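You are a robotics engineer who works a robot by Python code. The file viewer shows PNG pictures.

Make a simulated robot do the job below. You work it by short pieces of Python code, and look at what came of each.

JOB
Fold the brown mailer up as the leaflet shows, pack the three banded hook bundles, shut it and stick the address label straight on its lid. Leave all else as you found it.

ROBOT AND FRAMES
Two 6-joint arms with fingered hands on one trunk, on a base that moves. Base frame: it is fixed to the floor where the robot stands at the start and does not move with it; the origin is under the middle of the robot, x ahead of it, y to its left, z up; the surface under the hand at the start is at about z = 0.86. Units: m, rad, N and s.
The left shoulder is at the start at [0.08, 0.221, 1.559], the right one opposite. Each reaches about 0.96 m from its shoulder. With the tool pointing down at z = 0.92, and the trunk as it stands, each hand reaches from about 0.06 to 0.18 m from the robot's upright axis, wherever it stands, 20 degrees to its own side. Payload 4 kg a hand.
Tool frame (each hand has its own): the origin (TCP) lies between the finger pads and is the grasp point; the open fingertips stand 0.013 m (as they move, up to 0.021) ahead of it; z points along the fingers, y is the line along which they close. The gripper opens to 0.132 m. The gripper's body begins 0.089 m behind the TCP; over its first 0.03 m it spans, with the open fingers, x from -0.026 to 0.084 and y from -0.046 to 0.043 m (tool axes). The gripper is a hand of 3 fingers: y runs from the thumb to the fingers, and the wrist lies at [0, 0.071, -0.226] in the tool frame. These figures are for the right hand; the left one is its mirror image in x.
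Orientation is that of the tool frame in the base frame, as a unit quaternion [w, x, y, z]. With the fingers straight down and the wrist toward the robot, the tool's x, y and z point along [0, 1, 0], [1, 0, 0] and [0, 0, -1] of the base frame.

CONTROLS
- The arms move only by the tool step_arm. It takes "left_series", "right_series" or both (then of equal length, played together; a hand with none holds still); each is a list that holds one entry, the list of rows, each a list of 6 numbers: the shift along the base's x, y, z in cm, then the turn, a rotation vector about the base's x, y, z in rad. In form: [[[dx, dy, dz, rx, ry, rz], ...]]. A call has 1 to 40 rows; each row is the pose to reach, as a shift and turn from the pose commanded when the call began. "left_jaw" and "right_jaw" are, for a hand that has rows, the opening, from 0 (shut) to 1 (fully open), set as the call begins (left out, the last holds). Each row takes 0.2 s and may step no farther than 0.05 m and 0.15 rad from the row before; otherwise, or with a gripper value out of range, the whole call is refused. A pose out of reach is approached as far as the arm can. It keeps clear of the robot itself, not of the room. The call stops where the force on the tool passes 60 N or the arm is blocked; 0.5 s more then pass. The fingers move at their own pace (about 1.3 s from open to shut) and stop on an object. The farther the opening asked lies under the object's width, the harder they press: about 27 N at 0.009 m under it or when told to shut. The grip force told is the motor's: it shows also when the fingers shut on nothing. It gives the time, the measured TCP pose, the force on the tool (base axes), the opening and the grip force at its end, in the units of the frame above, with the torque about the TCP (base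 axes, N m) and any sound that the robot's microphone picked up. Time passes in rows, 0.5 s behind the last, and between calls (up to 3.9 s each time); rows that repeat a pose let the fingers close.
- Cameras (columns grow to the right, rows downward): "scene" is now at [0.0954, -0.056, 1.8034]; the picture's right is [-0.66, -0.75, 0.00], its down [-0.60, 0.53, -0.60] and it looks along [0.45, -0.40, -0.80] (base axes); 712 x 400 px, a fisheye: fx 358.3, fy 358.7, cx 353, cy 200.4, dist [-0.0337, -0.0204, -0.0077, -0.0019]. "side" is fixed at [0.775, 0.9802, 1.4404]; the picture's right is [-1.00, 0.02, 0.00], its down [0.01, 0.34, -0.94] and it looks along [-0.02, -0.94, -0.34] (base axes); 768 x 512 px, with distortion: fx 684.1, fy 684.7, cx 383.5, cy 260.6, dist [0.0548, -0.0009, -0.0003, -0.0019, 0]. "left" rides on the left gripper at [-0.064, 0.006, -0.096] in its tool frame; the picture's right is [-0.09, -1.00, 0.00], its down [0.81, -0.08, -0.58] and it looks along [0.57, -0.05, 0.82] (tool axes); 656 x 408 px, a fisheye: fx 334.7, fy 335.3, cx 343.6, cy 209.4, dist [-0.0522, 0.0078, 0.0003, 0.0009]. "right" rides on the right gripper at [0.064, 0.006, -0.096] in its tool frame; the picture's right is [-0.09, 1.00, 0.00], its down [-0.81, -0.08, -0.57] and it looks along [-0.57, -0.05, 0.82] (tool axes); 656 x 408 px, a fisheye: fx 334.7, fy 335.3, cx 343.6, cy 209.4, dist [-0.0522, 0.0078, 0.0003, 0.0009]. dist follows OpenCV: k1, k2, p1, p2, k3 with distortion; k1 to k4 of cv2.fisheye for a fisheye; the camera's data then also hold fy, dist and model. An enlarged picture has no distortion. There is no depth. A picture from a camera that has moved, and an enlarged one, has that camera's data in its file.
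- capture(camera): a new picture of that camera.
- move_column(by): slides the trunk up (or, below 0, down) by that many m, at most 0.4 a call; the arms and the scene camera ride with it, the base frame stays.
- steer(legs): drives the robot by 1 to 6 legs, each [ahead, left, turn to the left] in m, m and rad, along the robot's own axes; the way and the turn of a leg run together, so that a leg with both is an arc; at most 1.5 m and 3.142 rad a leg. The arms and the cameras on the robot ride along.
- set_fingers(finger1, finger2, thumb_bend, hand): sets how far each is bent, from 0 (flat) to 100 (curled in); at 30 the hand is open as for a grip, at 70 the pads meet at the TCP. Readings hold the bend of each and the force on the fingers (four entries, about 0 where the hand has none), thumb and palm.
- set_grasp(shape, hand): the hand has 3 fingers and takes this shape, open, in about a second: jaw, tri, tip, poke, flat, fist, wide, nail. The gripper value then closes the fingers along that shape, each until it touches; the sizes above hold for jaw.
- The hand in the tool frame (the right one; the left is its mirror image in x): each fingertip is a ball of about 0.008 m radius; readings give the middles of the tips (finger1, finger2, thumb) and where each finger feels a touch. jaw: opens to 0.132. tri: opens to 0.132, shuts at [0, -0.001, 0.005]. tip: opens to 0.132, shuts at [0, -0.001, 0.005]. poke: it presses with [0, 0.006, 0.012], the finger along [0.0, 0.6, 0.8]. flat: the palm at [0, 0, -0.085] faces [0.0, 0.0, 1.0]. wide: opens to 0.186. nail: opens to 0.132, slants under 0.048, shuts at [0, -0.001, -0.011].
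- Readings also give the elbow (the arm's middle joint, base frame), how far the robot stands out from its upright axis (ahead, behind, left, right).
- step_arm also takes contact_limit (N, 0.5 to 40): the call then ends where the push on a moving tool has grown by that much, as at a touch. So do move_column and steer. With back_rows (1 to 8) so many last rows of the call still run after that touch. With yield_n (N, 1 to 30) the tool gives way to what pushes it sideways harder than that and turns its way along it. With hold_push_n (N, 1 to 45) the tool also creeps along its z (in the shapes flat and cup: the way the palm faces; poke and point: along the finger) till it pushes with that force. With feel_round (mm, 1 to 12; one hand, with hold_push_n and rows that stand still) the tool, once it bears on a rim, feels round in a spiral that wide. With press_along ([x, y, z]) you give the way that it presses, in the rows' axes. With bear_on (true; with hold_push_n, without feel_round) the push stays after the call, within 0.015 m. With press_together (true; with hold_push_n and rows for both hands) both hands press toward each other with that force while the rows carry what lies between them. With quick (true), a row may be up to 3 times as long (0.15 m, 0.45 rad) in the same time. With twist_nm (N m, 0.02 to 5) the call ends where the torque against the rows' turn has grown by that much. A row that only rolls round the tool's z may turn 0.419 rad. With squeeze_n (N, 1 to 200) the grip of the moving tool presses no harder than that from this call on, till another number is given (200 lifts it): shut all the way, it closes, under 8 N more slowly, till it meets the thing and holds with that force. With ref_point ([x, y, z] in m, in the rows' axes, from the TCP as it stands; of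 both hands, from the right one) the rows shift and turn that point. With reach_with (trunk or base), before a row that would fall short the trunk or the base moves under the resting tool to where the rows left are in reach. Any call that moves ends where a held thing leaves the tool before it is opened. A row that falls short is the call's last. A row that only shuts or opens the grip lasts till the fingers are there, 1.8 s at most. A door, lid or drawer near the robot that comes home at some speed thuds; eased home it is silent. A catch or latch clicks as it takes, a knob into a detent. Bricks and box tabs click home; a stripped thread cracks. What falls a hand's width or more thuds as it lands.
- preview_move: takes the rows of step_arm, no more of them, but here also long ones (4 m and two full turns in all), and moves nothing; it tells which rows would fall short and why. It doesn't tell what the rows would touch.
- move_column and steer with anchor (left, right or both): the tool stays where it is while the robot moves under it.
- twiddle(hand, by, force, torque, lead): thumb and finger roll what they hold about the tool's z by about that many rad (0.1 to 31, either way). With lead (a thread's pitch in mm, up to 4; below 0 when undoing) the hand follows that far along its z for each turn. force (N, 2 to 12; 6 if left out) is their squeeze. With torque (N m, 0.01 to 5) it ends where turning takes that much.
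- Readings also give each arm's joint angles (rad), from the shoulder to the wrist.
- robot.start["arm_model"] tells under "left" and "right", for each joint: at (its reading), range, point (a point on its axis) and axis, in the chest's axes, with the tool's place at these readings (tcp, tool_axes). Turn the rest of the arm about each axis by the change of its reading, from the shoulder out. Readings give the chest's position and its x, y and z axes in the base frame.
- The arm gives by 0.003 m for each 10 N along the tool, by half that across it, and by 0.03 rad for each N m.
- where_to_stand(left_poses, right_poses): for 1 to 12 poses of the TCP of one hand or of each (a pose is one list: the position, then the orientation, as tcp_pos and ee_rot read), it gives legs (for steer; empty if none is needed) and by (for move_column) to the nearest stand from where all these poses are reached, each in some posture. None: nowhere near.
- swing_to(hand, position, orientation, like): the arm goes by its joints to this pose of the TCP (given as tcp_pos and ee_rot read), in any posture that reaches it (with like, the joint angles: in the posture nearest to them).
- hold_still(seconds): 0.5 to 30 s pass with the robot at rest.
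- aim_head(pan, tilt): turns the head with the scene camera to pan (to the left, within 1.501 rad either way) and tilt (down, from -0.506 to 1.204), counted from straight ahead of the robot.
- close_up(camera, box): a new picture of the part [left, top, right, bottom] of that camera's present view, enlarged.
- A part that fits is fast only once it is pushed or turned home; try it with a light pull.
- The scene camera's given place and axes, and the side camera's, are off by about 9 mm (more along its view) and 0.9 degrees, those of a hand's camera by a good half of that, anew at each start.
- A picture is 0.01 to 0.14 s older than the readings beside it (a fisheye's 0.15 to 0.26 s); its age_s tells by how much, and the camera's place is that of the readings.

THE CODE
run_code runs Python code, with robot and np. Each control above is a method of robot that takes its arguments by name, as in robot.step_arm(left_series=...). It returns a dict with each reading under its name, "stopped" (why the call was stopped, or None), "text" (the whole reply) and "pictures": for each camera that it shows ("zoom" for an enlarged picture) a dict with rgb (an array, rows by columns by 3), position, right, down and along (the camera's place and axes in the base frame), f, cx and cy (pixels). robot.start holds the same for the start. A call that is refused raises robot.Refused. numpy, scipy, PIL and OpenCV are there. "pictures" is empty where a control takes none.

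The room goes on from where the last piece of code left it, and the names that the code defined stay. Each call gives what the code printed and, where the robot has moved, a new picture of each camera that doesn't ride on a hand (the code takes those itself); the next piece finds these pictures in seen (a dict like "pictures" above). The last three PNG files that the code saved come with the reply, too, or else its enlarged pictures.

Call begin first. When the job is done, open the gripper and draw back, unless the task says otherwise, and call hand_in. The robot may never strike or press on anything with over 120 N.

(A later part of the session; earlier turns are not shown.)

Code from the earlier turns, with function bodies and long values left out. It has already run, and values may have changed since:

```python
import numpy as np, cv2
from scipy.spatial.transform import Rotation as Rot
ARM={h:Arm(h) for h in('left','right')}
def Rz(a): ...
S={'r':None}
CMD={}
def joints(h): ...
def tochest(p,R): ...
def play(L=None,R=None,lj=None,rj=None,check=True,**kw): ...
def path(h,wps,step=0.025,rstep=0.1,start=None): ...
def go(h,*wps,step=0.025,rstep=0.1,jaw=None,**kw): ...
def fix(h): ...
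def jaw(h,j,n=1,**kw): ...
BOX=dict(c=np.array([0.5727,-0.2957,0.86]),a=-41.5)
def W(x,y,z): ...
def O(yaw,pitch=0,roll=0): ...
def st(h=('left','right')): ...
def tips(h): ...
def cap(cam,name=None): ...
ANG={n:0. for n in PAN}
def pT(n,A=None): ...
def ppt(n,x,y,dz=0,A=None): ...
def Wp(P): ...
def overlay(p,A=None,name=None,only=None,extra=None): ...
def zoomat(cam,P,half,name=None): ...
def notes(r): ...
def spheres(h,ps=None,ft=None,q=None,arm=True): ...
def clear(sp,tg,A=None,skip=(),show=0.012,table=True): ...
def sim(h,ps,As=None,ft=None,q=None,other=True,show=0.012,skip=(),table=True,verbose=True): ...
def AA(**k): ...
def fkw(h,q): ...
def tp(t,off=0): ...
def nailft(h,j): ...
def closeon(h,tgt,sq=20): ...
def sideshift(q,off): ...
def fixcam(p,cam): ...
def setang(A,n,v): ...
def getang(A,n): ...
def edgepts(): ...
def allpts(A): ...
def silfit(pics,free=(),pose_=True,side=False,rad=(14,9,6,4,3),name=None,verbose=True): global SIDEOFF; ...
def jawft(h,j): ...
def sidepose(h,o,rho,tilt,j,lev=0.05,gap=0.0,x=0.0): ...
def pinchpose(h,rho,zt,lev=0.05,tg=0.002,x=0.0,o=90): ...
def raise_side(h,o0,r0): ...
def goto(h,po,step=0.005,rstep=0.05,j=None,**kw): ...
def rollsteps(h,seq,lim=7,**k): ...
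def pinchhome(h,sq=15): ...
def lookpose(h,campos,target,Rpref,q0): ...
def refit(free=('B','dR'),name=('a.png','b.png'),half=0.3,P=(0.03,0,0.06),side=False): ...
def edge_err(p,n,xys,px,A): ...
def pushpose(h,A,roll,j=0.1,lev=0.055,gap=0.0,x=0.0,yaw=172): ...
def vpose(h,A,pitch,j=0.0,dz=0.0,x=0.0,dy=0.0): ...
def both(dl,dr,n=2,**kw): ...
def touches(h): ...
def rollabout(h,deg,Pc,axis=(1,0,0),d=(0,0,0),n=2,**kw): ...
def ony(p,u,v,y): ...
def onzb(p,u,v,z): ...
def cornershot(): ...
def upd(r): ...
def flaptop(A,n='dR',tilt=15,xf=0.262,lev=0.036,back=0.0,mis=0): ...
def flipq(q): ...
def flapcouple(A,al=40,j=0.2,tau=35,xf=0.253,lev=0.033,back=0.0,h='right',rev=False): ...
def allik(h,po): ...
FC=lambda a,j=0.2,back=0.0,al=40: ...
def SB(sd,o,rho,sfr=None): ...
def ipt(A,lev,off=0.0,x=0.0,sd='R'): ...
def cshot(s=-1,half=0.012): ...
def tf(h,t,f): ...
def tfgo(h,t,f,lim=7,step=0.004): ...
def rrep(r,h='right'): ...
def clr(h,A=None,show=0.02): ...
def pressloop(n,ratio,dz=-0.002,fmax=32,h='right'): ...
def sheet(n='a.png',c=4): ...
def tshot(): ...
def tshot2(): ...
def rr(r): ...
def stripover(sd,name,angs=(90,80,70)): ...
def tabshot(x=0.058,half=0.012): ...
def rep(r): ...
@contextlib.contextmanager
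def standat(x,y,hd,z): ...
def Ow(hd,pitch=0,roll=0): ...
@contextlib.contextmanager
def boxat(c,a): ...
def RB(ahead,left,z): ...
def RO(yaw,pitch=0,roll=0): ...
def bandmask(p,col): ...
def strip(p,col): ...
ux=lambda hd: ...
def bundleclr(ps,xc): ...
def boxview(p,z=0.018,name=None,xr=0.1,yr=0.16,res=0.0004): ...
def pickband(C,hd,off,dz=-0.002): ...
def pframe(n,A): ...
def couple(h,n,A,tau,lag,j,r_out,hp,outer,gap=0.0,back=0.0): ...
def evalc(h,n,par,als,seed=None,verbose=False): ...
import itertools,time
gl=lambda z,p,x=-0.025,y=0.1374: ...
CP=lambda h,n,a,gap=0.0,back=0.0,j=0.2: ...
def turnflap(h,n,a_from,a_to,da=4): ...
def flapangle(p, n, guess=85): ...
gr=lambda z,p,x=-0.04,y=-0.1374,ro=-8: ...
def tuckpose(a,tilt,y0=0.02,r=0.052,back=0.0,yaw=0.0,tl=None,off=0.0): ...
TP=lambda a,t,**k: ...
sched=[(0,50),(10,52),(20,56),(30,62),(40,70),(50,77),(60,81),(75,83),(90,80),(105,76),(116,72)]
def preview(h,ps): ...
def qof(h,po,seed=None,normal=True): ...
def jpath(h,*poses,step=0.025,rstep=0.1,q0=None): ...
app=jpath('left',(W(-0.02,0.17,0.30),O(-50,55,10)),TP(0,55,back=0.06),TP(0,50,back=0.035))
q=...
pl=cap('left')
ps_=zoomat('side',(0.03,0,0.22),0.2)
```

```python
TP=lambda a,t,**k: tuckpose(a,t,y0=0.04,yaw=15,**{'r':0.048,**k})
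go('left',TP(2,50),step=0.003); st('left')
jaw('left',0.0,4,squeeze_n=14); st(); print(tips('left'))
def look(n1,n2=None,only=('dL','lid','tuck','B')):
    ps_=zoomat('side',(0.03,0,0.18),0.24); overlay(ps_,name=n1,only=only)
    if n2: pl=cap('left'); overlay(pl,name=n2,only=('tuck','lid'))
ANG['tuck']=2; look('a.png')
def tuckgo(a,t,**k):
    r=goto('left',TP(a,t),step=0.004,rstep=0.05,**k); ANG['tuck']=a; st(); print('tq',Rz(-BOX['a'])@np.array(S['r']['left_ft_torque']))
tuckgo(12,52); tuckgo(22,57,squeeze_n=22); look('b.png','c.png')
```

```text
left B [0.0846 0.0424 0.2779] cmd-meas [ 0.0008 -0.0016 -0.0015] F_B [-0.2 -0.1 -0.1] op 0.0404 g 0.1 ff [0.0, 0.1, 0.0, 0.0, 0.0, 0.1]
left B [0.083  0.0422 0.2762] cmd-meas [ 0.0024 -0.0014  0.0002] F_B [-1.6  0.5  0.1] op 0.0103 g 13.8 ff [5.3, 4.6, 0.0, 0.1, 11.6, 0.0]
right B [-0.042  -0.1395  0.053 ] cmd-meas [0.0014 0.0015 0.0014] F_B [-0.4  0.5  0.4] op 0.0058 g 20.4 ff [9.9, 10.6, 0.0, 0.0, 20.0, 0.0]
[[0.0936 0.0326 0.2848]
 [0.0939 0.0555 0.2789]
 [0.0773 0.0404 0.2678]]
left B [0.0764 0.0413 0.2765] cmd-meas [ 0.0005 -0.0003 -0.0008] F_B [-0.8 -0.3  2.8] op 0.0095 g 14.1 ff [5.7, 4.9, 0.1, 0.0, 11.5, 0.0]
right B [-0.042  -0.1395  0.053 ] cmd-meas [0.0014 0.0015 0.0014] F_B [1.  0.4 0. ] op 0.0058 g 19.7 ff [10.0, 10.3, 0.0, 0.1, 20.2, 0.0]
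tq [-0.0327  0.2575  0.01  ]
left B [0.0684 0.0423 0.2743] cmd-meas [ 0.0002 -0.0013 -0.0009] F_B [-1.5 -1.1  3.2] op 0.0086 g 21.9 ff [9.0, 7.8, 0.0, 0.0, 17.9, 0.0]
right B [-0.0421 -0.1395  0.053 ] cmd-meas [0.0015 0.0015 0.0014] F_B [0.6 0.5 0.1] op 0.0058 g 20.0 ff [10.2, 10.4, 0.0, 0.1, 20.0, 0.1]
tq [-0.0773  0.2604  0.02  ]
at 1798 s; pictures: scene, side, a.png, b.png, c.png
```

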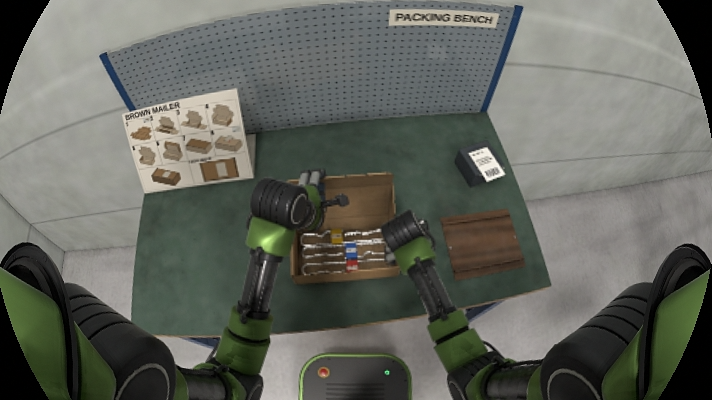

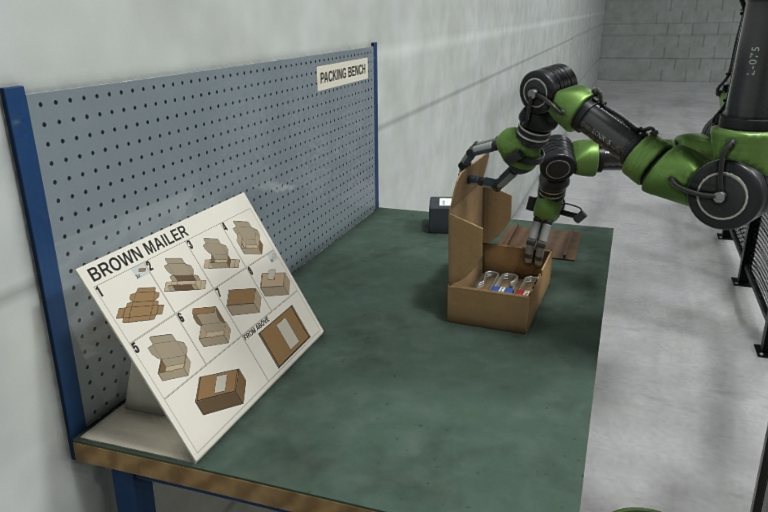

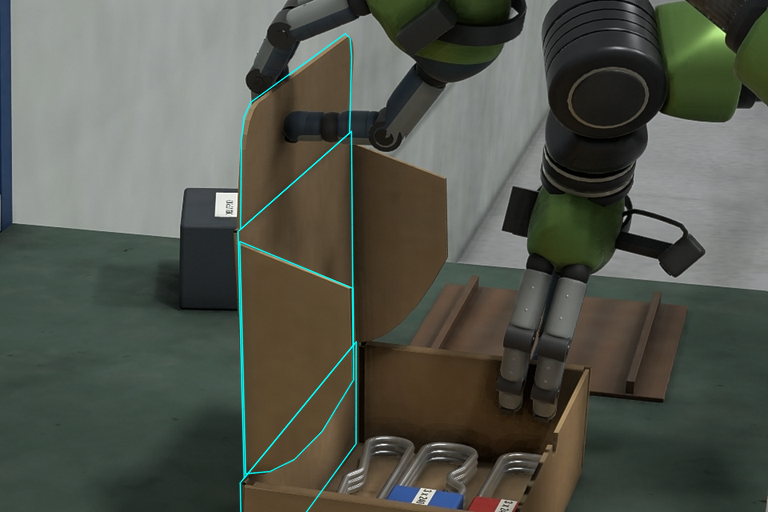

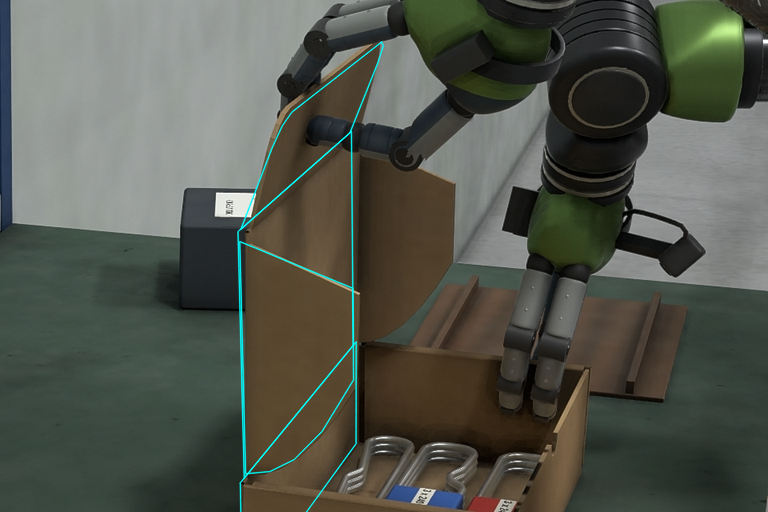

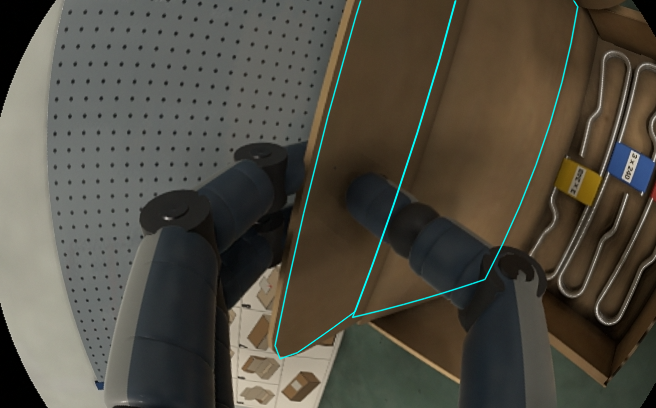

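```python
tuckgo(32,66,squeeze_n=25); tuckgo(43,74); look('a.png'); tuckgo(54,80); tuckgo(65,83); tuckgo(76,84); look('b.png','c.png'); print(tips('left'),S['r']['left_bend'])
```

```text
left B [0.0582 0.0405 0.2698] cmd-meas [ 0.0024  0.0005 -0.0004] F_B [-2.  -1.7  2.6] op 0.0085 g 24.3 ff [11.5, 10.2, 0.0, 0.0, 22.7, 0.0]
right B [-0.0421 -0.1395  0.0529] cmd-meas [0.0015 0.0015 0.0015] F_B [ 1.1  0.8 -0.5] op 0.0058 g 20.2 ff [10.3, 10.5, 0.0, 0.1, 19.8, 0.1]
tq [-0.027   0.3468  0.02  ]
left B [0.0519 0.0414 0.2657] cmd-meas [ 0.0008 -0.0003 -0.0021] F_B [-2.5 -2.7  5.2] op 0.0077 g 25.4 ff [10.8, 9.8, 0.0, 0.1, 19.2, 0.0]
right B [-0.0421 -0.1395  0.053 ] cmd-meas [0.0015 0.0015 0.0014] F_B [2.  1.4 0. ] op 0.0058 g 19.6 ff [10.3, 10.5, 0.1, 0.0, 19.7, 0.0]
tq [-0.0958  0.2526  0.    ]
left B [0.0434 0.0411 0.26  ] cmd-meas [ 0.0027 -0.     -0.0034] F_B [-2.2 -0.6  6.7] op 0.0072 g 25.1 ff [11.4, 9.0, 0.0, 0.0, 17.1, 0.1]
right B [-0.0421 -0.1395  0.053 ] cmd-meas [0.0015 0.0015 0.0014] F_B [1.1 1.1 0.2] op 0.0058 g 20.3 ff [10.2, 10.2, 0.0, 0.0, 20.0, 0.0]
tq [-0.0374  0.1144 -0.02  ]
left B [0.0393 0.0425 0.2519] cmd-meas [ 0.0017 -0.0014 -0.0032] F_B [-2.4 -1.5  7.6] op 0.0071 g 25.1 ff [11.1, 9.1, 0.0, 0.0, 15.1, 0.0]
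right B [-0.0421 -0.1395  0.053 ] cmd-meas [0.0015 0.0015 0.0014] F_B [ 2.7  0.3 -0.3] op 0.0058 g 19.9 ff [10.2, 10.4, 0.1, 0.0, 19.6, 0.1]
tq [-0.0194  0.0461 -0.01  ]
left B [0.0346 0.0415 0.2425] cmd-meas [ 0.0029 -0.0004 -0.0023] F_B [-0.2 -2.4  7.3] op 0.0068 g 25.7 ff [11.1, 9.1, 0.0, 0.0, 15.1, 0.1]
right B [-0.0422 -0.1394  0.053 ] cmd-meas [0.0015 0.0015 0.0014] F_B [ 2.4  0.7 -0.2] op 0.0058 g 19.9 ff [10.3, 10.5, 0.0, 0.0, 19.7, 0.1]
tq [-0.0262  0.0106  0.01  ]
[[0.0355 0.0295 0.2511]
 [0.0414 0.0525 0.2493]
 [0.036  0.0405 0.2353]] [71.0, 71.0, 74.0]
at 1804 s; pictures: scene, side, a.png, b.png, c.png
```

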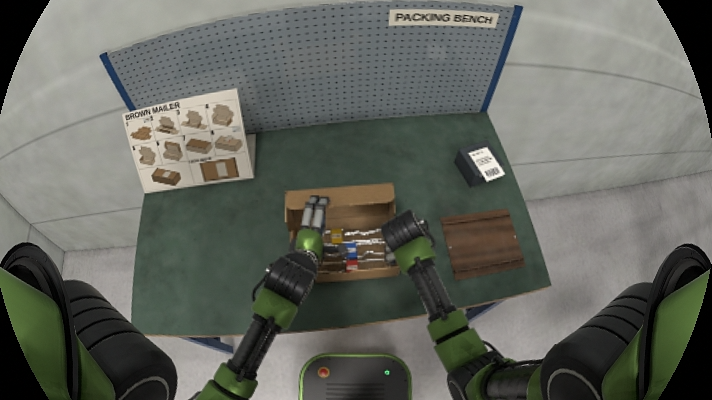

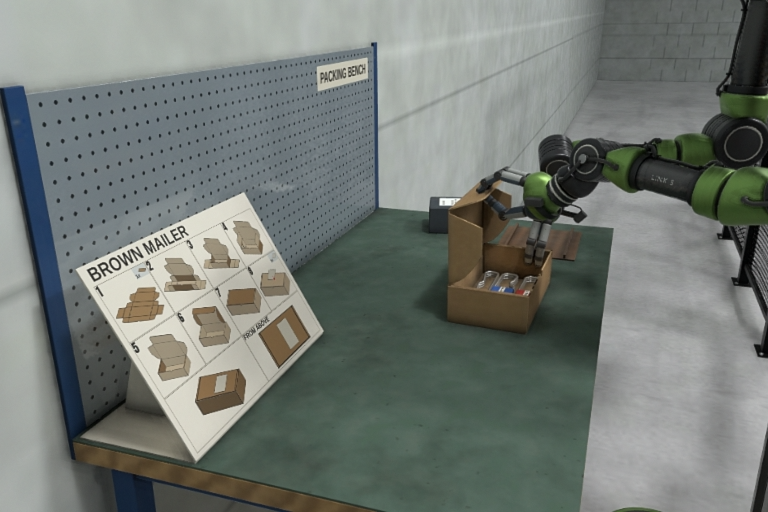

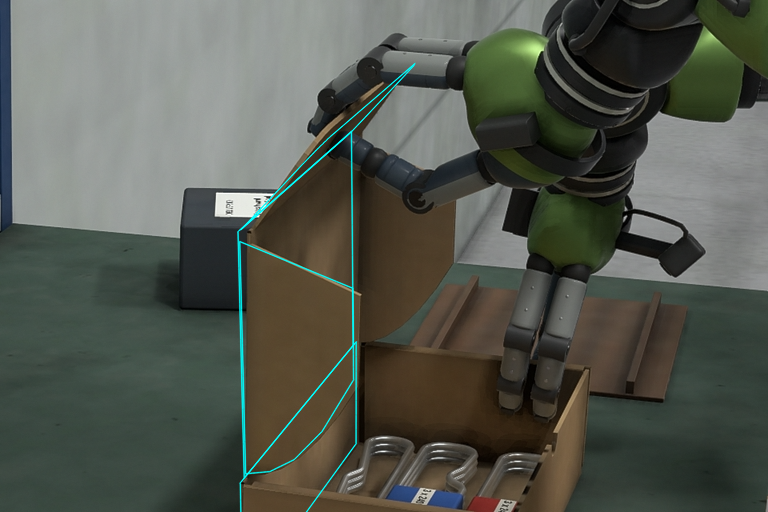

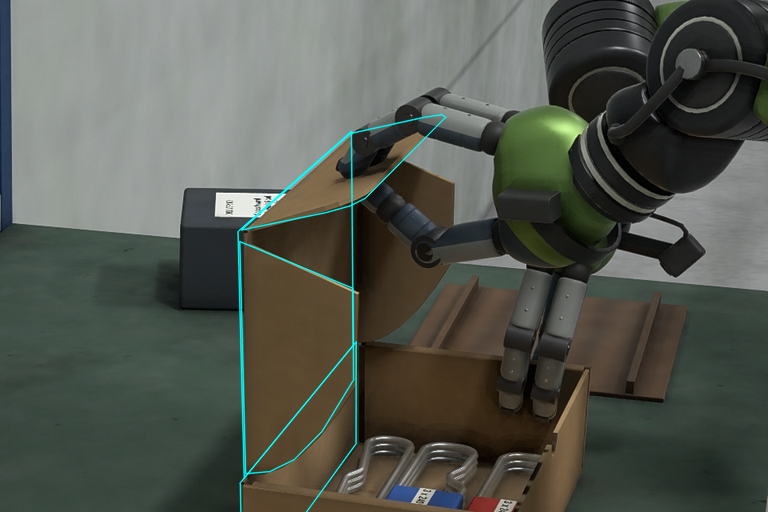

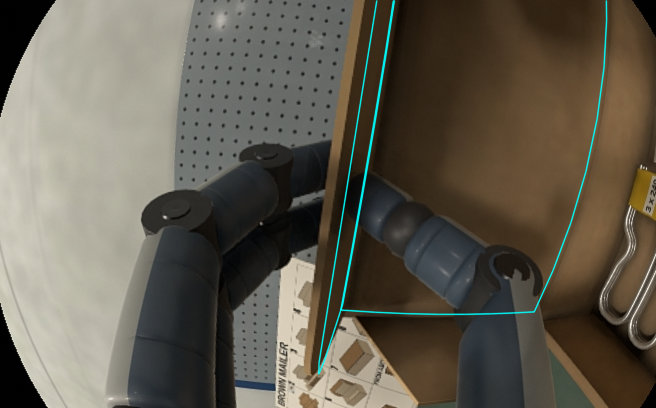

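```python
tuckgo(88,85); tuckgo(100,86,squeeze_n=12)
r=upd(robot.set_fingers(thumb_bend=48,hand='left')); notes(r); st('left'); print(S['r']['left_fingertips'],tips('left'))
ANG['lid']=1.0; look('a.png')
tuckgo(110,84); tuckgo(120,82); print(tips('left')); look('b.png','c.png')
tuckgo(100,84)
```

```text
left B [0.0326 0.0415 0.2327] cmd-meas [ 0.003  -0.0004 -0.0024] F_B [-1.7 -2.   5.5] op 0.0066 g 25.4 ff [11.3, 9.7, 0.0, 0.0, 15.5, 0.0]
right B [-0.0422 -0.1394  0.053 ] cmd-meas [0.0015 0.0015 0.0014] F_B [0.2 1.2 0. ] op 0.0058 g 19.7 ff [10.3, 10.3, 0.0, 0.0, 19.7, 0.0]
tq [-0.0344 -0.0471 -0.01  ]
left B [0.0339 0.0427 0.222 ] cmd-meas [ 0.0018 -0.0015 -0.0018] F_B [-1.6 -1.9  4.5] op 0.0062 g 11.6 ff [6.2, 3.9, 0.0, 0.0, 5.0, 0.0]
right B [-0.0422 -0.1394  0.053 ] cmd-meas [0.0015 0.0015 0.0014] F_B [1.3 1.  0.6] op 0.0058 g 19.8 ff [10.2, 10.5, 0.0, 0.1, 19.8, 0.1]
tq [-0.0145 -0.017  -0.02  ]
left B [0.034  0.0431 0.2213] cmd-meas [ 0.0017 -0.002  -0.0011] F_B [-1.6 -0.3  3.2] op 0.0263 g 2.1 ff [2.4, 1.2, 0.1, 0.0, 0.0, 0.0]
[[-0.0119, 0.0096, 0.0033], [0.0118, 0.0103, 0.003], [-0.0005, -0.0301, 0.0047]] [[0.0347 0.0303 0.2303]
 [0.0405 0.0533 0.2317]
 [0.0366 0.0428 0.1909]]
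left B [0.0322 0.0419 0.2131] cmd-meas [ 0.0017 -0.0009 -0.0019] F_B [-1.   0.6  5. ] op 0.0273 g 1.9 ff [3.1, 1.5, 0.1, 0.1, 0.0, 0.0]
right B [-0.0422 -0.1394  0.053 ] cmd-meas [0.0015 0.0015 0.0014] F_B [ 0.8 -0.1 -0.6] op 0.0058 g 20.1 ff [10.0, 10.1, 0.0, 0.1, 20.4, 0.0]
tq [ 0.0063 -0.0407 -0.01  ]
left B [0.0341 0.0411 0.2061] cmd-meas [ 0.0031 -0.0003 -0.0024] F_B [-1.9  1.9  4. ] op 0.0282 g 2.1 ff [4.2, 1.1, 0.1, 0.0, 0.1, 0.0]
right B [-0.0422 -0.1394  0.053 ] cmd-meas [0.0016 0.0014 0.0014] F_B [ 1.3 -1.2  0.4] op 0.0058 g 20.3 ff [9.9, 10.0, 0.0, 0.1, 20.6, 0.1]
tq [-0.0344 -0.0471 -0.02  ]
[[0.037  0.0274 0.2146]
 [0.0409 0.0504 0.2172]
 [0.035  0.0442 0.1758]]
left B [0.0307 0.0429 0.22  ] cmd-meas [ 0.0013 -0.0018 -0.0007] F_B [-0.5 -0.8  1.4] op 0.0386 g 1.2 ff [1.1, 0.5, 0.1, 0.1, 0.0, 0.1]
right B [-0.0422 -0.1394  0.053 ] cmd-meas [0.0015 0.0015 0.0014] F_B [ 0.2 -0.   0.1] op 0.0058 g 20.0 ff [10.0, 10.2, 0.0, 0.0, 20.1, 0.1]
tq [-0.0131  0.0053  0.    ]
at 1811 s; pictures: scene, side, a.png, b.png, c.png
```

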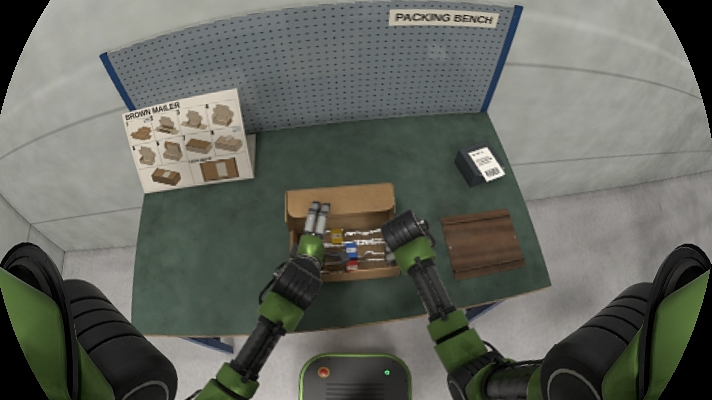

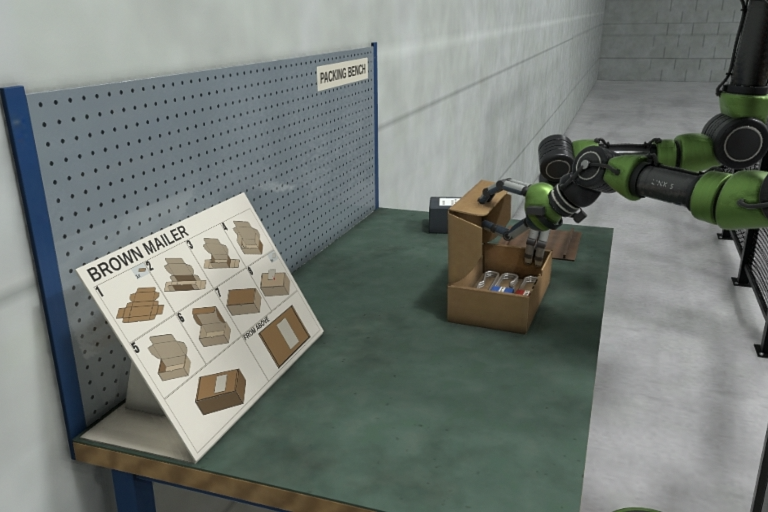

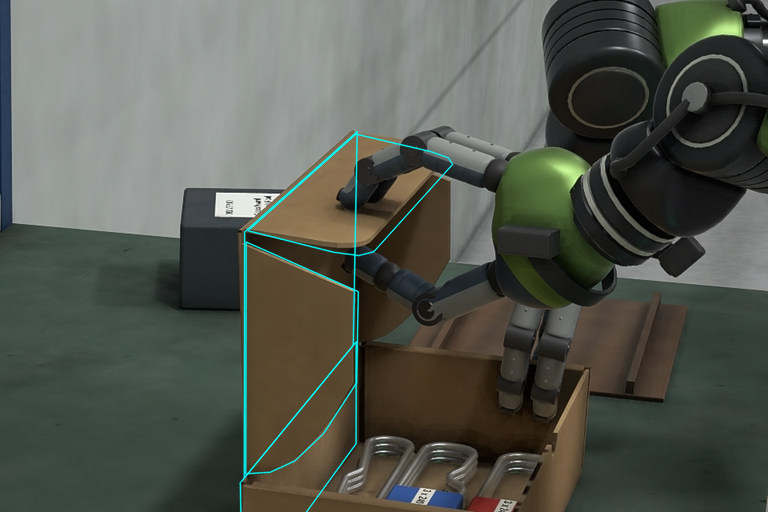

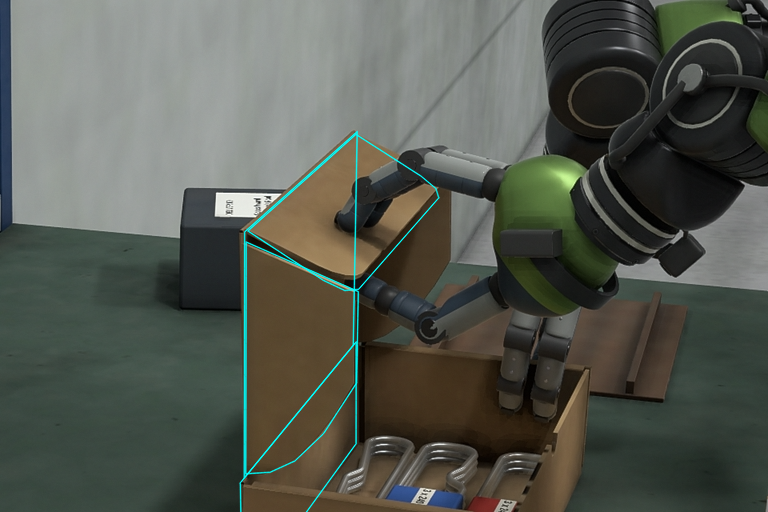

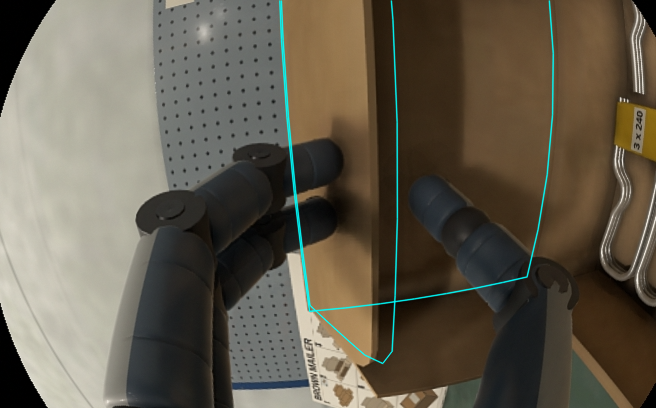

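```python
tuckgo(85,84); tuckgo(75,82); print(tips('left'))
goto('left',TP(75,80,back=0.06),step=0.01)
ANG['tuck']=82
ps=jpath('left',(W(-0.04,0.16,0.27),O(-30,65)),(W(-0.05,0.27,0.22),O(-80,45))); q=sim('left',ps,show=0.04)
if q is not None: play(L=ps)
refit(free=('B','lid','tuck','dL','dR'),P=(0.03,0,0.12));
```

```text
> stopped in row 4 (left hand): the held thing left the tool; the commanded pose is now the measured one
STOP stopped in row 4 (left hand): the held thing left the tool; the commanded pose is now the measured one
left B [0.0313 0.0426 0.232 ] cmd-meas [ 0.0005 -0.0015 -0.0002] F_B [-0.5  0.2  0.3] op 0.0417 g 0.1 ff [0.4, 0.2, 0.1, 0.0, 0.0, 0.0]
right B [-0.0421 -0.1394  0.053 ] cmd-meas [0.0014 0.0014 0.0014] F_B [-0.3  0.4 -0.3] op 0.0058 g 20.6 ff [10.1, 10.2, 0.1, 0.0, 20.3, 0.1]
tq [0.0276 0.0117 0.02  ]
left B [0.0345 0.0444 0.24  ] cmd-meas [-0.001  -0.0032  0.0001] F_B [0.3 0.3 0. ] op 0.0391 g 0.0 ff [0.1, 0.0, 0.0, 0.0, 0.0, 0.0]
right B [-0.0421 -0.1394  0.053 ] cmd-meas [0.0014 0.0014 0.0014] F_B [0.2 0.1 0.7] op 0.0058 g 20.0 ff [10.1, 10.1, 0.1, 0.1, 20.2, 0.0]
tq [ 0.0014  0.0223 -0.01  ]
[[0.0352 0.0322 0.247 ]
 [0.0406 0.0564 0.2465]
 [0.0318 0.041  0.1943]]
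left n 18 margin 0.00 other (94, 'cam', 'wj', 0) | dL/t_tip:36@2 tuck/f_mid:35@1 tuck/f_tip:21@1
fit {'B': 87.6, 'lid': 0.7, 'tuck': 69.3, 'dL': 87.5, 'dR': 91.1} shift mm [-1.6  0.8] turn -0.02 side [0. 0. 0.] [(153, 0.25), (169, 0.25)]
{'c': array([ 0.5052, -0.3511,  0.8598]), 'a': np.float64(-22.905110192061432)}
at 1821 s; pictures: scene, side, a.png, b.png
```

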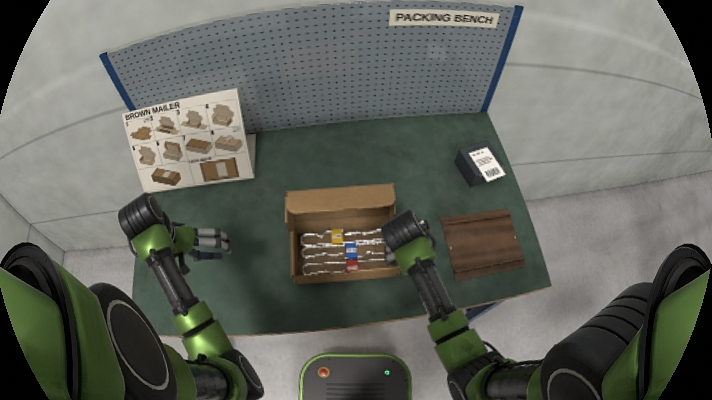

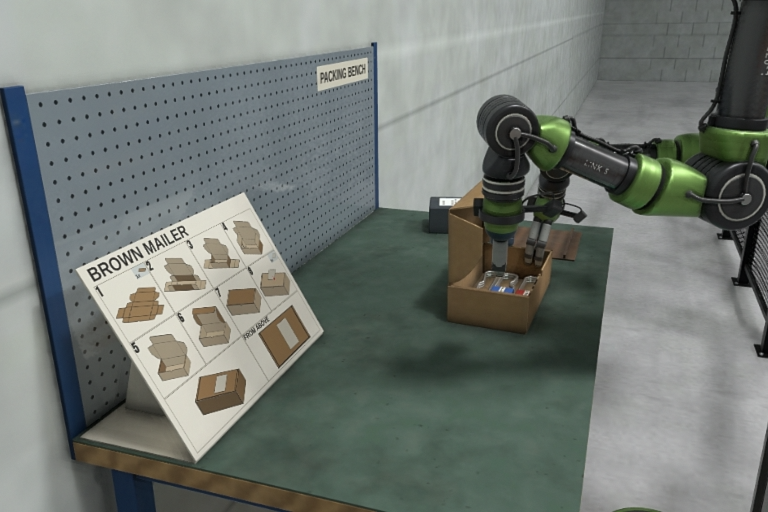

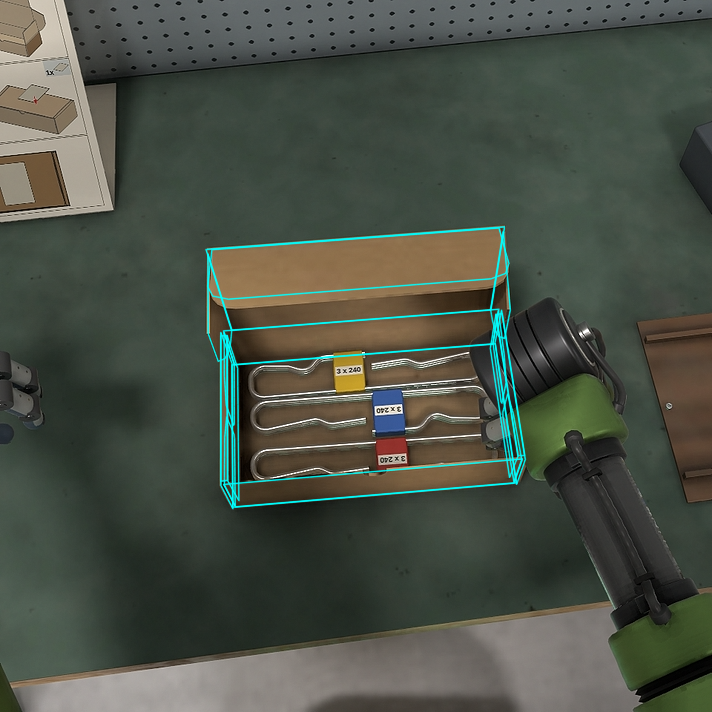

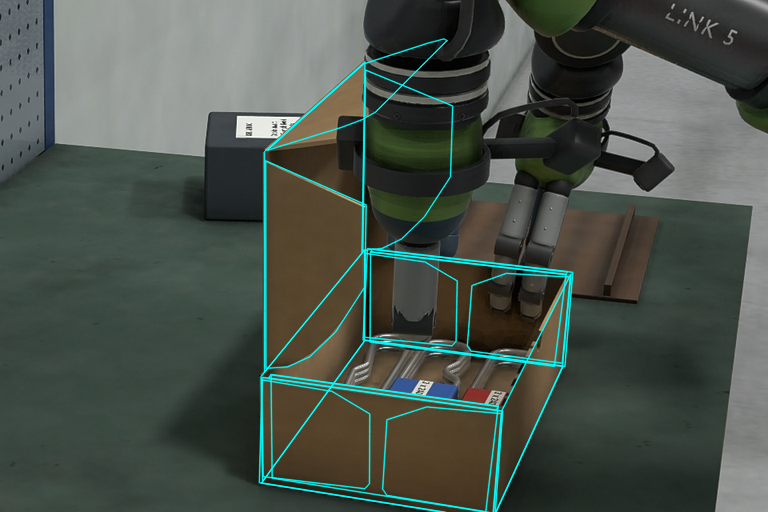

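```python
ANG['tuck']=80; ANG['dR']=92
LID0=90-ANG['B']   # lid angle at which it stands upright
def lidA(phi,tuck=None): return AA(lid=phi+LID0,**({} if tuck is None else {'tuck':tuck}))
def presspose(h,n,A,xy,R,ft,off=0.0):
    T=pT(n,A); nn=-T[:3,2]; P=ppt(n,xy[0],xy[1],0,A); Rb=Rz(-BOX['a'])@R; tp=np.array(ft)@Rb.T; i=int(np.argmin(tp@nn))
    return Wp((P+nn*(0.0095+off)-tp[i])[None])[0],R
ftL=jawft('left',0.0)
res=[]
for yaw,pit,ro in itertools.product((-60,-80,-100,-120,-140),(25,35,45,55,65),(-20,-10,0,10,20)):
    R=O(yaw,pit,ro); q=None; ok=True; mc=99; mm=9
    for phi in(-2,15,35,60):
        A=lidA(phi); po=presspose('left','lid',A,(0.275,0.09),R,ftL)
        try: q=qof('left',po,q)
        except RuntimeError: ok=False; break
        sp,tg=spheres('left',po,ftL,q); c_=clear(sp,tg,A,show=0.03); mc=min([mc]+[v for k,v in c_.items() if 'tip' not in k[1]]); mm=min(mm,ARM['left'].margin(q))
        if mc<-1: ok=False; break
    if ok: res.append((mc,round(mm,2),yaw,pit,ro,np.round(q,1)))
for r_ in sorted(res,key=lambda r:-(min(r[0],6)+10*min(r[1],0.3)))[:15]: print(r_)
print(ANG,joints('left'))
```

```text
(2, np.float64(0.11), -140, 65, 0, array([ 0.1,  0.3,  1.3,  0.3, -1.9, -2.4]))
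(1, np.float64(0.17), -140, 65, 10, array([ 0.1,  0.2,  1.4,  0.4, -1.8, -2.3]))
(2, np.float64(0.06), -140, 55, -20, array([-0.1,  0.3,  1.3,  0. , -1.9, -2.5]))
(2, np.float64(0.05), -120, 65, -20, array([ 0. ,  0.3,  1.2,  0.2, -2. , -2.3]))
(2, np.float64(0.04), -100, 55, -20, array([ 0.1,  0.2,  1.5,  0.2, -2. , -1.9]))
(2, np.float64(0.04), -120, 55, -20, array([-0. ,  0.3,  1.4,  0.1, -2. , -2.2]))
(1, np.float64(0.1), -100, 55, -10, array([ 0.1,  0.1,  1.6,  0.2, -1.9, -1.8]))
(1, np.float64(0.1), -120, 65, -10, array([ 0.1,  0.2,  1.4,  0.3, -1.9, -2.2]))
(1, np.float64(0.09), -120, 55, -10, array([ 0. ,  0.2,  1.5,  0.2, -1.9, -2.1]))
(1, np.float64(0.09), -140, 55, -10, array([-0.1,  0.3,  1.4,  0.1, -1.9, -2.4]))
(1, np.float64(0.05), -80, 45, -10, array([ 0. , -0. ,  1.8,  0.1, -1.9, -1.4]))
(0, np.float64(0.15), -120, 65, 0, array([ 0.1,  0.1,  1.5,  0.4, -1.8, -2.1]))
(0, np.float64(0.14), -140, 55, 0, array([ 0. ,  0.2,  1.5,  0.2, -1.9, -2.3]))
(-1, np.float64(0.23), -140, 65, 20, array([ 0.2,  0.1,  1.5,  0.5, -1.8, -2.2]))
(1, np.float64(0.03), -120, 45, -20, array([-0.1,  0.2,  1.5, -0. , -2. , -2.2]))
{'base': 0.0, 'F': 89.5, 'B': np.float64(87.62403178955022), 'lid': np.float64(0.6827263193723636), 'tuck': 80, 'eFL': 90, 'eBL': 90, 'oL': 90, 'sL': 89, 'iL': 91, 'dL': np.float64(87.47656091153873), 'eFR': 91, 'eBR': 91, 'oR': 90, 'sR': 92, 'iR': 88, 'dR': 92} [ 0.588 -0.079  2.065  0.093 -2.009 -1.855]
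at 1821 s; pictures: none, as the robot has not moved
```

```python
jaw('right',0.4,3,squeeze_n=200)
ps=path('right',[gr(0.115,18),(W(-0.08,-0.27,0.15),O(90,25,-8))]); q=sim('right',ps,ft=jawft('right',0.4),show=0.03)
if q is not None: play(R=ps)
RL=O(-105,55,-14)
LP=lambda phi,off=0.0,h=0.283,y=0.085,R=None: presspose('left','lid',lidA(phi),(h,y),RL if R is None else R,ftL,off)
phi0=ANG['lid']-LID0; print(phi0)
pre=LP(phi0,0.012,y=0.19); pre=(pre[0]+[0,0,0.03],pre[1])
ps=jpath('left',(W(0.03,0.28,0.24),O(-100,52,-5)))+[]; 
ps+=path('left',[pre,LP(phi0,0.012)],start=ps[-1],step=0.015); q=sim('left',ps,ft=ftL,show=0.03)
for phi in(0,10,20,30,45,60,75,90):
    print(phi,end=' '); q=sim('left',[LP(phi)],As=lidA(phi),ft=ftL,q=q,show=0.02)
    if q is None: break
```

```text
right n 9 margin 0.28 other (301, 'elbow', 'elbow', 0) | F/f_mid:20@0 F/f_tip:17@0 eFR/f_tip:25@0 eFR/t_tip:25@0 iR/f_tip:21@0 iR/t_tip:28@0 oR/f_tip:27@0 oR/t_tip:22@0 sR/f_tip:22@0 sR/t_tip:23@1
-1.6932418910774205
Traceback (most recent call last):
  File "code230", line 8, in <module>
    ps=jpath('left',(W(0.03,0.28,0.24),O(-100,52,-5)))+[];
       ~~~~~^^^^^^^^^^^^^^^^^^^^^^^^^^^^^^^^^^^^^^^^^^
  File "code223", line 11, in jpath
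    q1=qof(h,po,q); f=lambda t:fkw(h,q+(q1-q)*t)[:2]; S_=[f(t) for t in np.linspace(0,1,21)]
  File "code223", line 6, in qof
    if not so: raise RuntimeError('no ik')
               ^^^^^^^^^^^^^^^^^^^^^^^^^^^
RuntimeError: no ik
at 1825 s; pictures: scene, side
```

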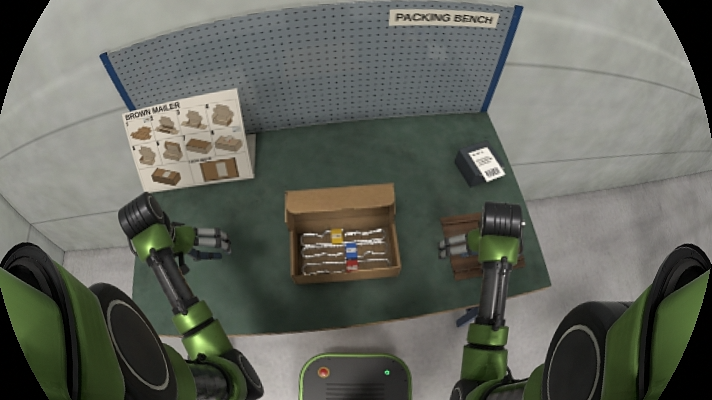

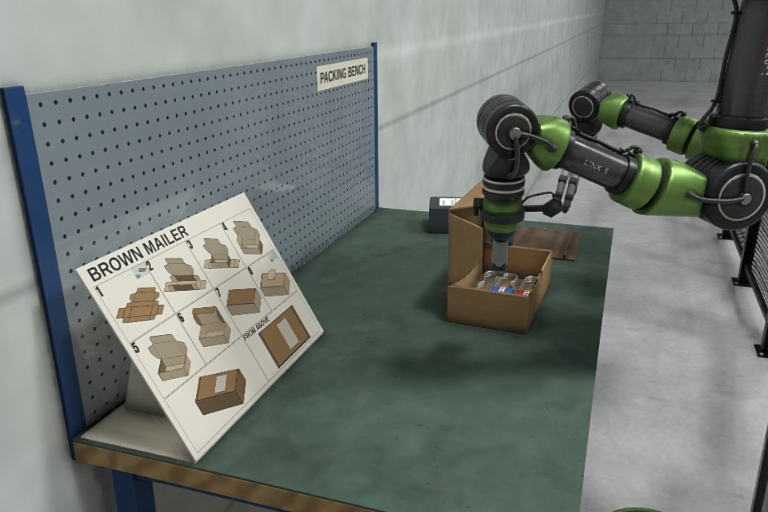

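```python
res=[]
for yaw,pit,ro in itertools.product((-70,-85,-100,-115,-130),(45,55,65,75),(-10,0,10,20)):
    R=O(yaw,pit,ro); q=None; ok=True; mc=99; mm=9
    for phi,off,y in((-2,0.012,0.17),(-2,0.0,0.10),(20,0,0.10),(40,0,0.10),(62,0,0.10)):
        A=lidA(phi); po=presspose('left','lid',A,(0.283,y),R,ftL,off)
        try: q=qof('left',po,q)
        except RuntimeError: ok=False; break
        sp,tg=spheres('left',po,ftL,q); c_=clear(sp,tg,A,show=0.03); mc=min([mc]+[v for k,v in c_.items() if 'tip' not in k[1]]); mm=min(mm,ARM['left'].margin(q))
        if mc<-2 or mm<0.04: ok=False; break
    if ok: res.append((mc,round(mm,2),yaw,pit,ro,np.round(q,1)))
for r_ in sorted(res,key=lambda r:-(min(r[0],3)+15*min(r[1],0.2)))[:12]: print(r_)
```

```text
(1, np.float64(0.11), -130, 65, 0, array([ 0.1,  0.2,  1.4,  0.3, -1.9, -2.2]))
(0, np.float64(0.16), -130, 65, 10, array([ 0.2,  0.1,  1.5,  0.4, -1.8, -2.1]))
(0, np.float64(0.14), -115, 65, 0, array([ 0.2,  0.1,  1.6,  0.4, -1.8, -2. ]))
(1, np.float64(0.07), -100, 55, -10, array([ 0.1,  0. ,  1.7,  0.2, -1.9, -1.8]))
(1, np.float64(0.07), -115, 55, -10, array([ 0.1,  0.1,  1.6,  0.2, -1.9, -2.1]))
(1, np.float64(0.07), -130, 55, -10, array([ 0. ,  0.2,  1.5,  0.1, -1.9, -2.3]))
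(0, np.float64(0.12), -130, 55, 0, array([ 0.1,  0.1,  1.6,  0.2, -1.9, -2.2]))
(-1, np.float64(0.15), -100, 55, 0, array([ 0.1, -0.1,  1.8,  0.3, -1.8, -1.7]))
(0, np.float64(0.08), -115, 65, -10, array([ 0.1,  0.2,  1.4,  0.3, -1.9, -2.1]))
(-2, np.float64(0.21), -115, 65, 10, array([ 0.2, -0. ,  1.7,  0.4, -1.7, -1.9]))
(-2, np.float64(0.23), -130, 65, 20, array([ 0.2,  0. ,  1.6,  0.5, -1.7, -2.1]))
(-1, np.float64(0.13), -115, 55, 0, array([ 0.1,  0. ,  1.7,  0.2, -1.8, -2. ]))
at 1825 s; pictures: none, as the robot has not moved
```

```python
RL=O(-122,62,2); ftR=jawft('right',0.0)
LP=lambda phi,off=0.0,h=0.283,y=0.098,R=None: presspose('left','lid',lidA(phi),(h,y),RL if R is None else R,ftL,off)
refit(free=('B','lid'),P=(0.03,0,0.12),name=(None,None)); LID0=90-ANG['B']; phi0=ANG['lid']-LID0
psL=jpath('left',LP(phi0,0.014,y=0.21),step=0.02); psL+=path('left',[LP(phi0,0.010)],start=psL[-1],step=0.015); q=sim('left',psL,ft=ftL,show=0.03)
for phi in(0,10,20,30,45,60,75,90):
    print(phi,end=' '); q=sim('left',[LP(phi)],As=lidA(phi),ft=ftL,q=q,show=0.02)
    if q is None: break
RR_=O(0,50,-20)
BR=lambda off=0.0,y=0.06,z=0.055: presspose('right','F',ANG,(-0.0765-z,y),RR_,ftR,off)
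psR=jpath('right',(W(-0.14,-0.12,0.12),O(40,45,-10)),BR(0.03,z=0.07),step=0.02); psR+=path('right',[BR(0.004)],start=psR[-1],step=0.008); qR=sim('right',psR,ft=ftR,show=0.03); print(qR,Rz(-BOX['a'])@RR_[:,2])
preview('right',psR[::2])
```

```text
fit {'B': 87.3, 'lid': 1.0} shift mm [-0.  -0.5] turn 0.05 side [-0.  0. -0.] [(197, 0.26), (154, 0.26)]
{'c': array([ 0.505 , -0.3515,  0.8598]), 'a': np.float64(-22.850266197502673)}
left n 20 margin 0.01 other (322, 'upper', 'upper', 0) | dL/f_mid:14@17 dL/f_tip:13@17 dL/t_tip:29@17 lid/f_mid:10@19 lid/f_prox:26@18 lid/f_tip:10@18 lid/t_tip:25@19 tuck/f_mid:12@19 tuck/f_prox:26@19 tuck/f_tip:13@19
0 left n 1 margin 0.20 other (322, 'upper', 'upper', 0) | dL/f_mid:19@0 lid/f_mid:1@0 lid/f_prox:19@0 lid/f_tip:0@0 lid/t_tip:15@0 tuck/f_mid:3@0 tuck/f_prox:19@0 tuck/f_tip:4@0
10 left n 1 margin 0.16 other (322, 'upper', 'upper', 0) | lid/f_mid:4@0 lid/f_tip:0@0 lid/t_mid:19@0 lid/t_tip:12@0 tuck/f_mid:6@0 tuck/f_tip:6@0
20 left n 1 margin 0.14 other (322, 'upper', 'upper', 0) | lid/f_mid:6@0 lid/f_tip:0@0 lid/t_mid:15@0 lid/t_tip:9@0 tuck/f_mid:9@0 tuck/f_tip:8@0
30 left n 1 margin 0.13 other (321, 'f_tip', 'f_mid', 0) | dL/t_mid:17@0 dL/t_tip:18@0 lid/f_mid:9@0 lid/f_tip:0@0 lid/t_mid:11@0 lid/t_tip:6@0 tuck/f_mid:11@0 tuck/f_tip:10@0
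45 left n 1 margin 0.15 other (312, 'f_tip', 'f_mid', 0) | dL/t_mid:10@0 dL/t_prox:14@0 dL/t_tip:13@0 lid/f_mid:12@0 lid/f_tip:0@0 lid/t_mid:4@0 lid/t_prox:12@0 lid/t_tip:0@0 tuck/f_mid:15@0 tuck/f_tip:11@0
60 left n 1 margin 0.16 other (303, 'f_tip', 'f_mid', 0) | dL/t_mid:6@0 dL/t_prox:7@0 dL/t_tip:12@0 lid/f_tip:5@0 lid/t_mid:1@0 lid/t_prox:6@0 lid/t_tip:0@0 tuck/f_tip:7@0 tuck/t_mid:18@0 tuck/t_tip:11@0
75 left n 1 margin 0.23 other (304, 'f_tip', 'f_mid', 0) | dL/t_mid:1@0 dL/t_prox:2@0 dL/t_tip:11@0 lid/f_tip:10@0 lid/t_mid:-1@0 lid/t_prox:1@0 lid/t_tip:0@0 tuck/f_tip:12@0 tuck/t_mid:18@0 tuck/t_tip:11@0
90 left n 1 margin 0.33 other (309, 'f_mid', 'f_mid', 0) | F/f_tip:17@0 F/t_tip:18@0 dL/t_mid:-4@0 dL/t_prox:-3@0 dL/t_tip:10@0 eFL/t_mid:0@0 eFL/t_prox:-2@0 eFL/t_tip:19@0 iL/t_mid:-6@0 iL/t_prox:-7@0 iL/t_tip:14@0 lid/f_tip:14@0 lid/t_mid:-6@0 lid/t_prox:-3@0 lid/t_tip:-2@0 oL/t_mid:-6@0 oL/t_prox:-8@0 oL/t_tip:20@0 sL/t_mid:-8@0 sL/t_prox:-10@0 sL/t_tip:15@0 tuck/f_tip:16@0 tuck/t_mid:17@0 tuck/t_tip:11@0
right n 31 margin 0.35 other (38, 'wj', 'elbow', 26) | F/f_mid:0@21 F/f_prox:23@30 F/f_tip:-2@20 F/t_mid:28@19 F/t_tip:13@19
[-1.16    0.0573  1.3737 -0.2491 -1.5982  1.3296] [ 0.7198 -0.342  -0.604 ]
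every row is in reach
right fingertips at the last pose, as now bent (base frame): [[0.458, -0.267, 0.935], [0.444, -0.286, 0.939], [0.409, -0.258, 0.884]]
at 1825 s; pictures: scene, side, 2018_zoom.png, 2020_zoom.png
```

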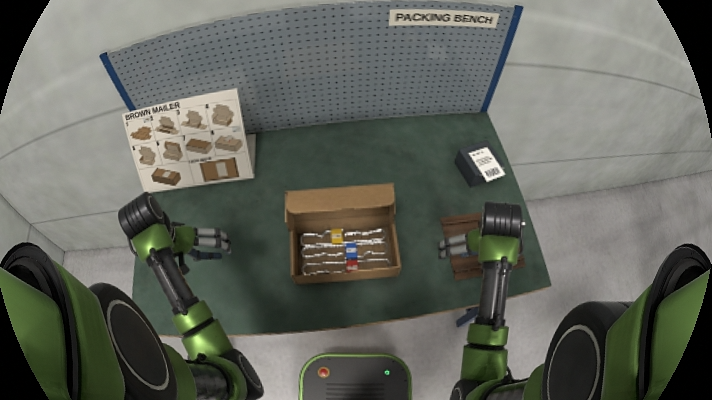

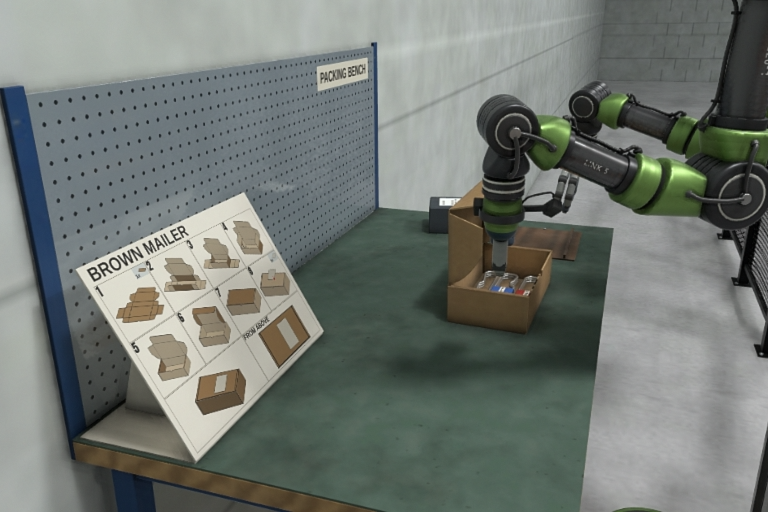

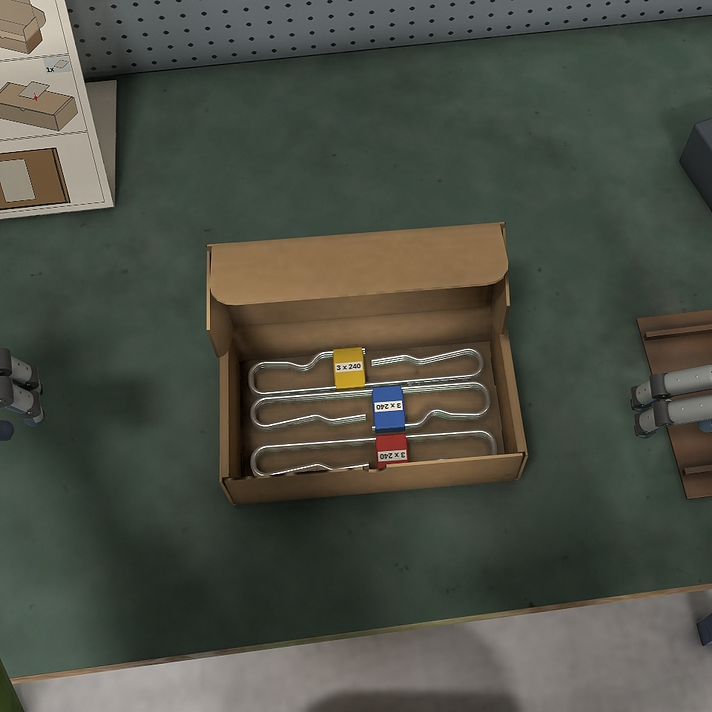

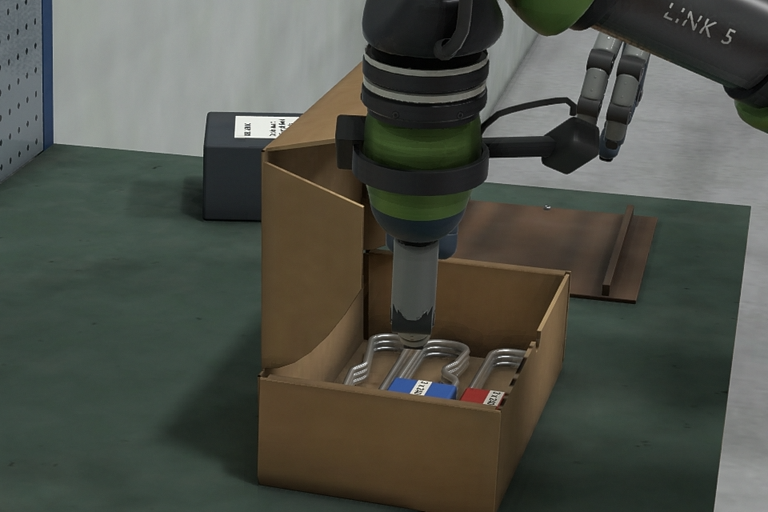

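```python
def RLf(phi):
    t=np.clip(phi/60,0,1); return O(-122+2*t,62-27*t,2+10*t)
LP=lambda phi,off=0.0,h=0.283,y=0.098: presspose('left','lid',lidA(phi),(h,y),RLf(phi),ftL,off)
q=sim('left',psL,ft=ftL,show=0.0)
for phi in(0,20,30,45,60,75,90):
    print(phi,end=' '); q=sim('left',[LP(phi)],As=lidA(phi),ft=ftL,q=q,show=0.008)
    if q is None: break
RR_=O(0,50,18)
psR=jpath('right',(W(-0.16,-0.14,0.12),O(45,45,5)),(W(-0.15,-0.02,0.09),RR_),step=0.02); psR+=path('right',[BR(0.025,y=0.05),BR(0.005,y=0.05)],start=psR[-1],step=0.012); qR=sim('right',psR,ft=ftR,show=0.03); print(qR,Rz(-BOX['a'])@RR_[:,2])
preview('right',psR[::2])
```

```text
left n 20 margin 0.01 other (322, 'upper', 'upper', 0) | 
0 left n 1 margin 0.20 other (322, 'upper', 'upper', 0) | lid/f_mid:1@0 lid/f_tip:0@0 tuck/f_mid:3@0 tuck/f_tip:4@0
20 left n 1 margin 0.16 other (322, 'upper', 'upper', 0) | lid/f_mid:5@0 lid/f_tip:0@0 tuck/f_mid:7@0 tuck/f_tip:7@0
30 left n 1 margin 0.18 other (322, 'upper', 'upper', 0) | lid/f_mid:6@0 lid/f_tip:0@0
45 left n 1 margin 0.26 other (312, 'f_mid', 'f_mid', 0) | lid/f_tip:0@0 lid/t_tip:6@0
60 left n 1 margin 0.38 other (306, 'f_mid', 'f_mid', 0) | lid/f_tip:0@0 lid/t_tip:3@0
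75 left n 1 margin 0.45 other (295, 'f_mid', 'f_mid', 0) | lid/f_tip:2@0 lid/t_mid:5@0 lid/t_tip:0@0 tuck/f_tip:4@0
90 left n 1 margin 0.55 other (299, 'f_mid', 'f_mid', 0) | lid/f_tip:7@0 lid/t_mid:4@0 lid/t_tip:0@0
right n 28 margin 0.36 other (151, 'wj', 'elbow', 25) | F/f_mid:4@27 F/f_prox:24@27 F/f_tip:5@27 F/t_tip:20@27
[-0.9277 -0.2483  1.6852  0.0578 -1.1606  0.5949] [ 0.7286  0.309  -0.6113]
every row is in reach
right fingertips at the last pose, as now bent (base frame): [[0.448, -0.249, 0.939], [0.445, -0.272, 0.934], [0.404, -0.243, 0.884]]
at 1825 s; pictures: scene, side
```

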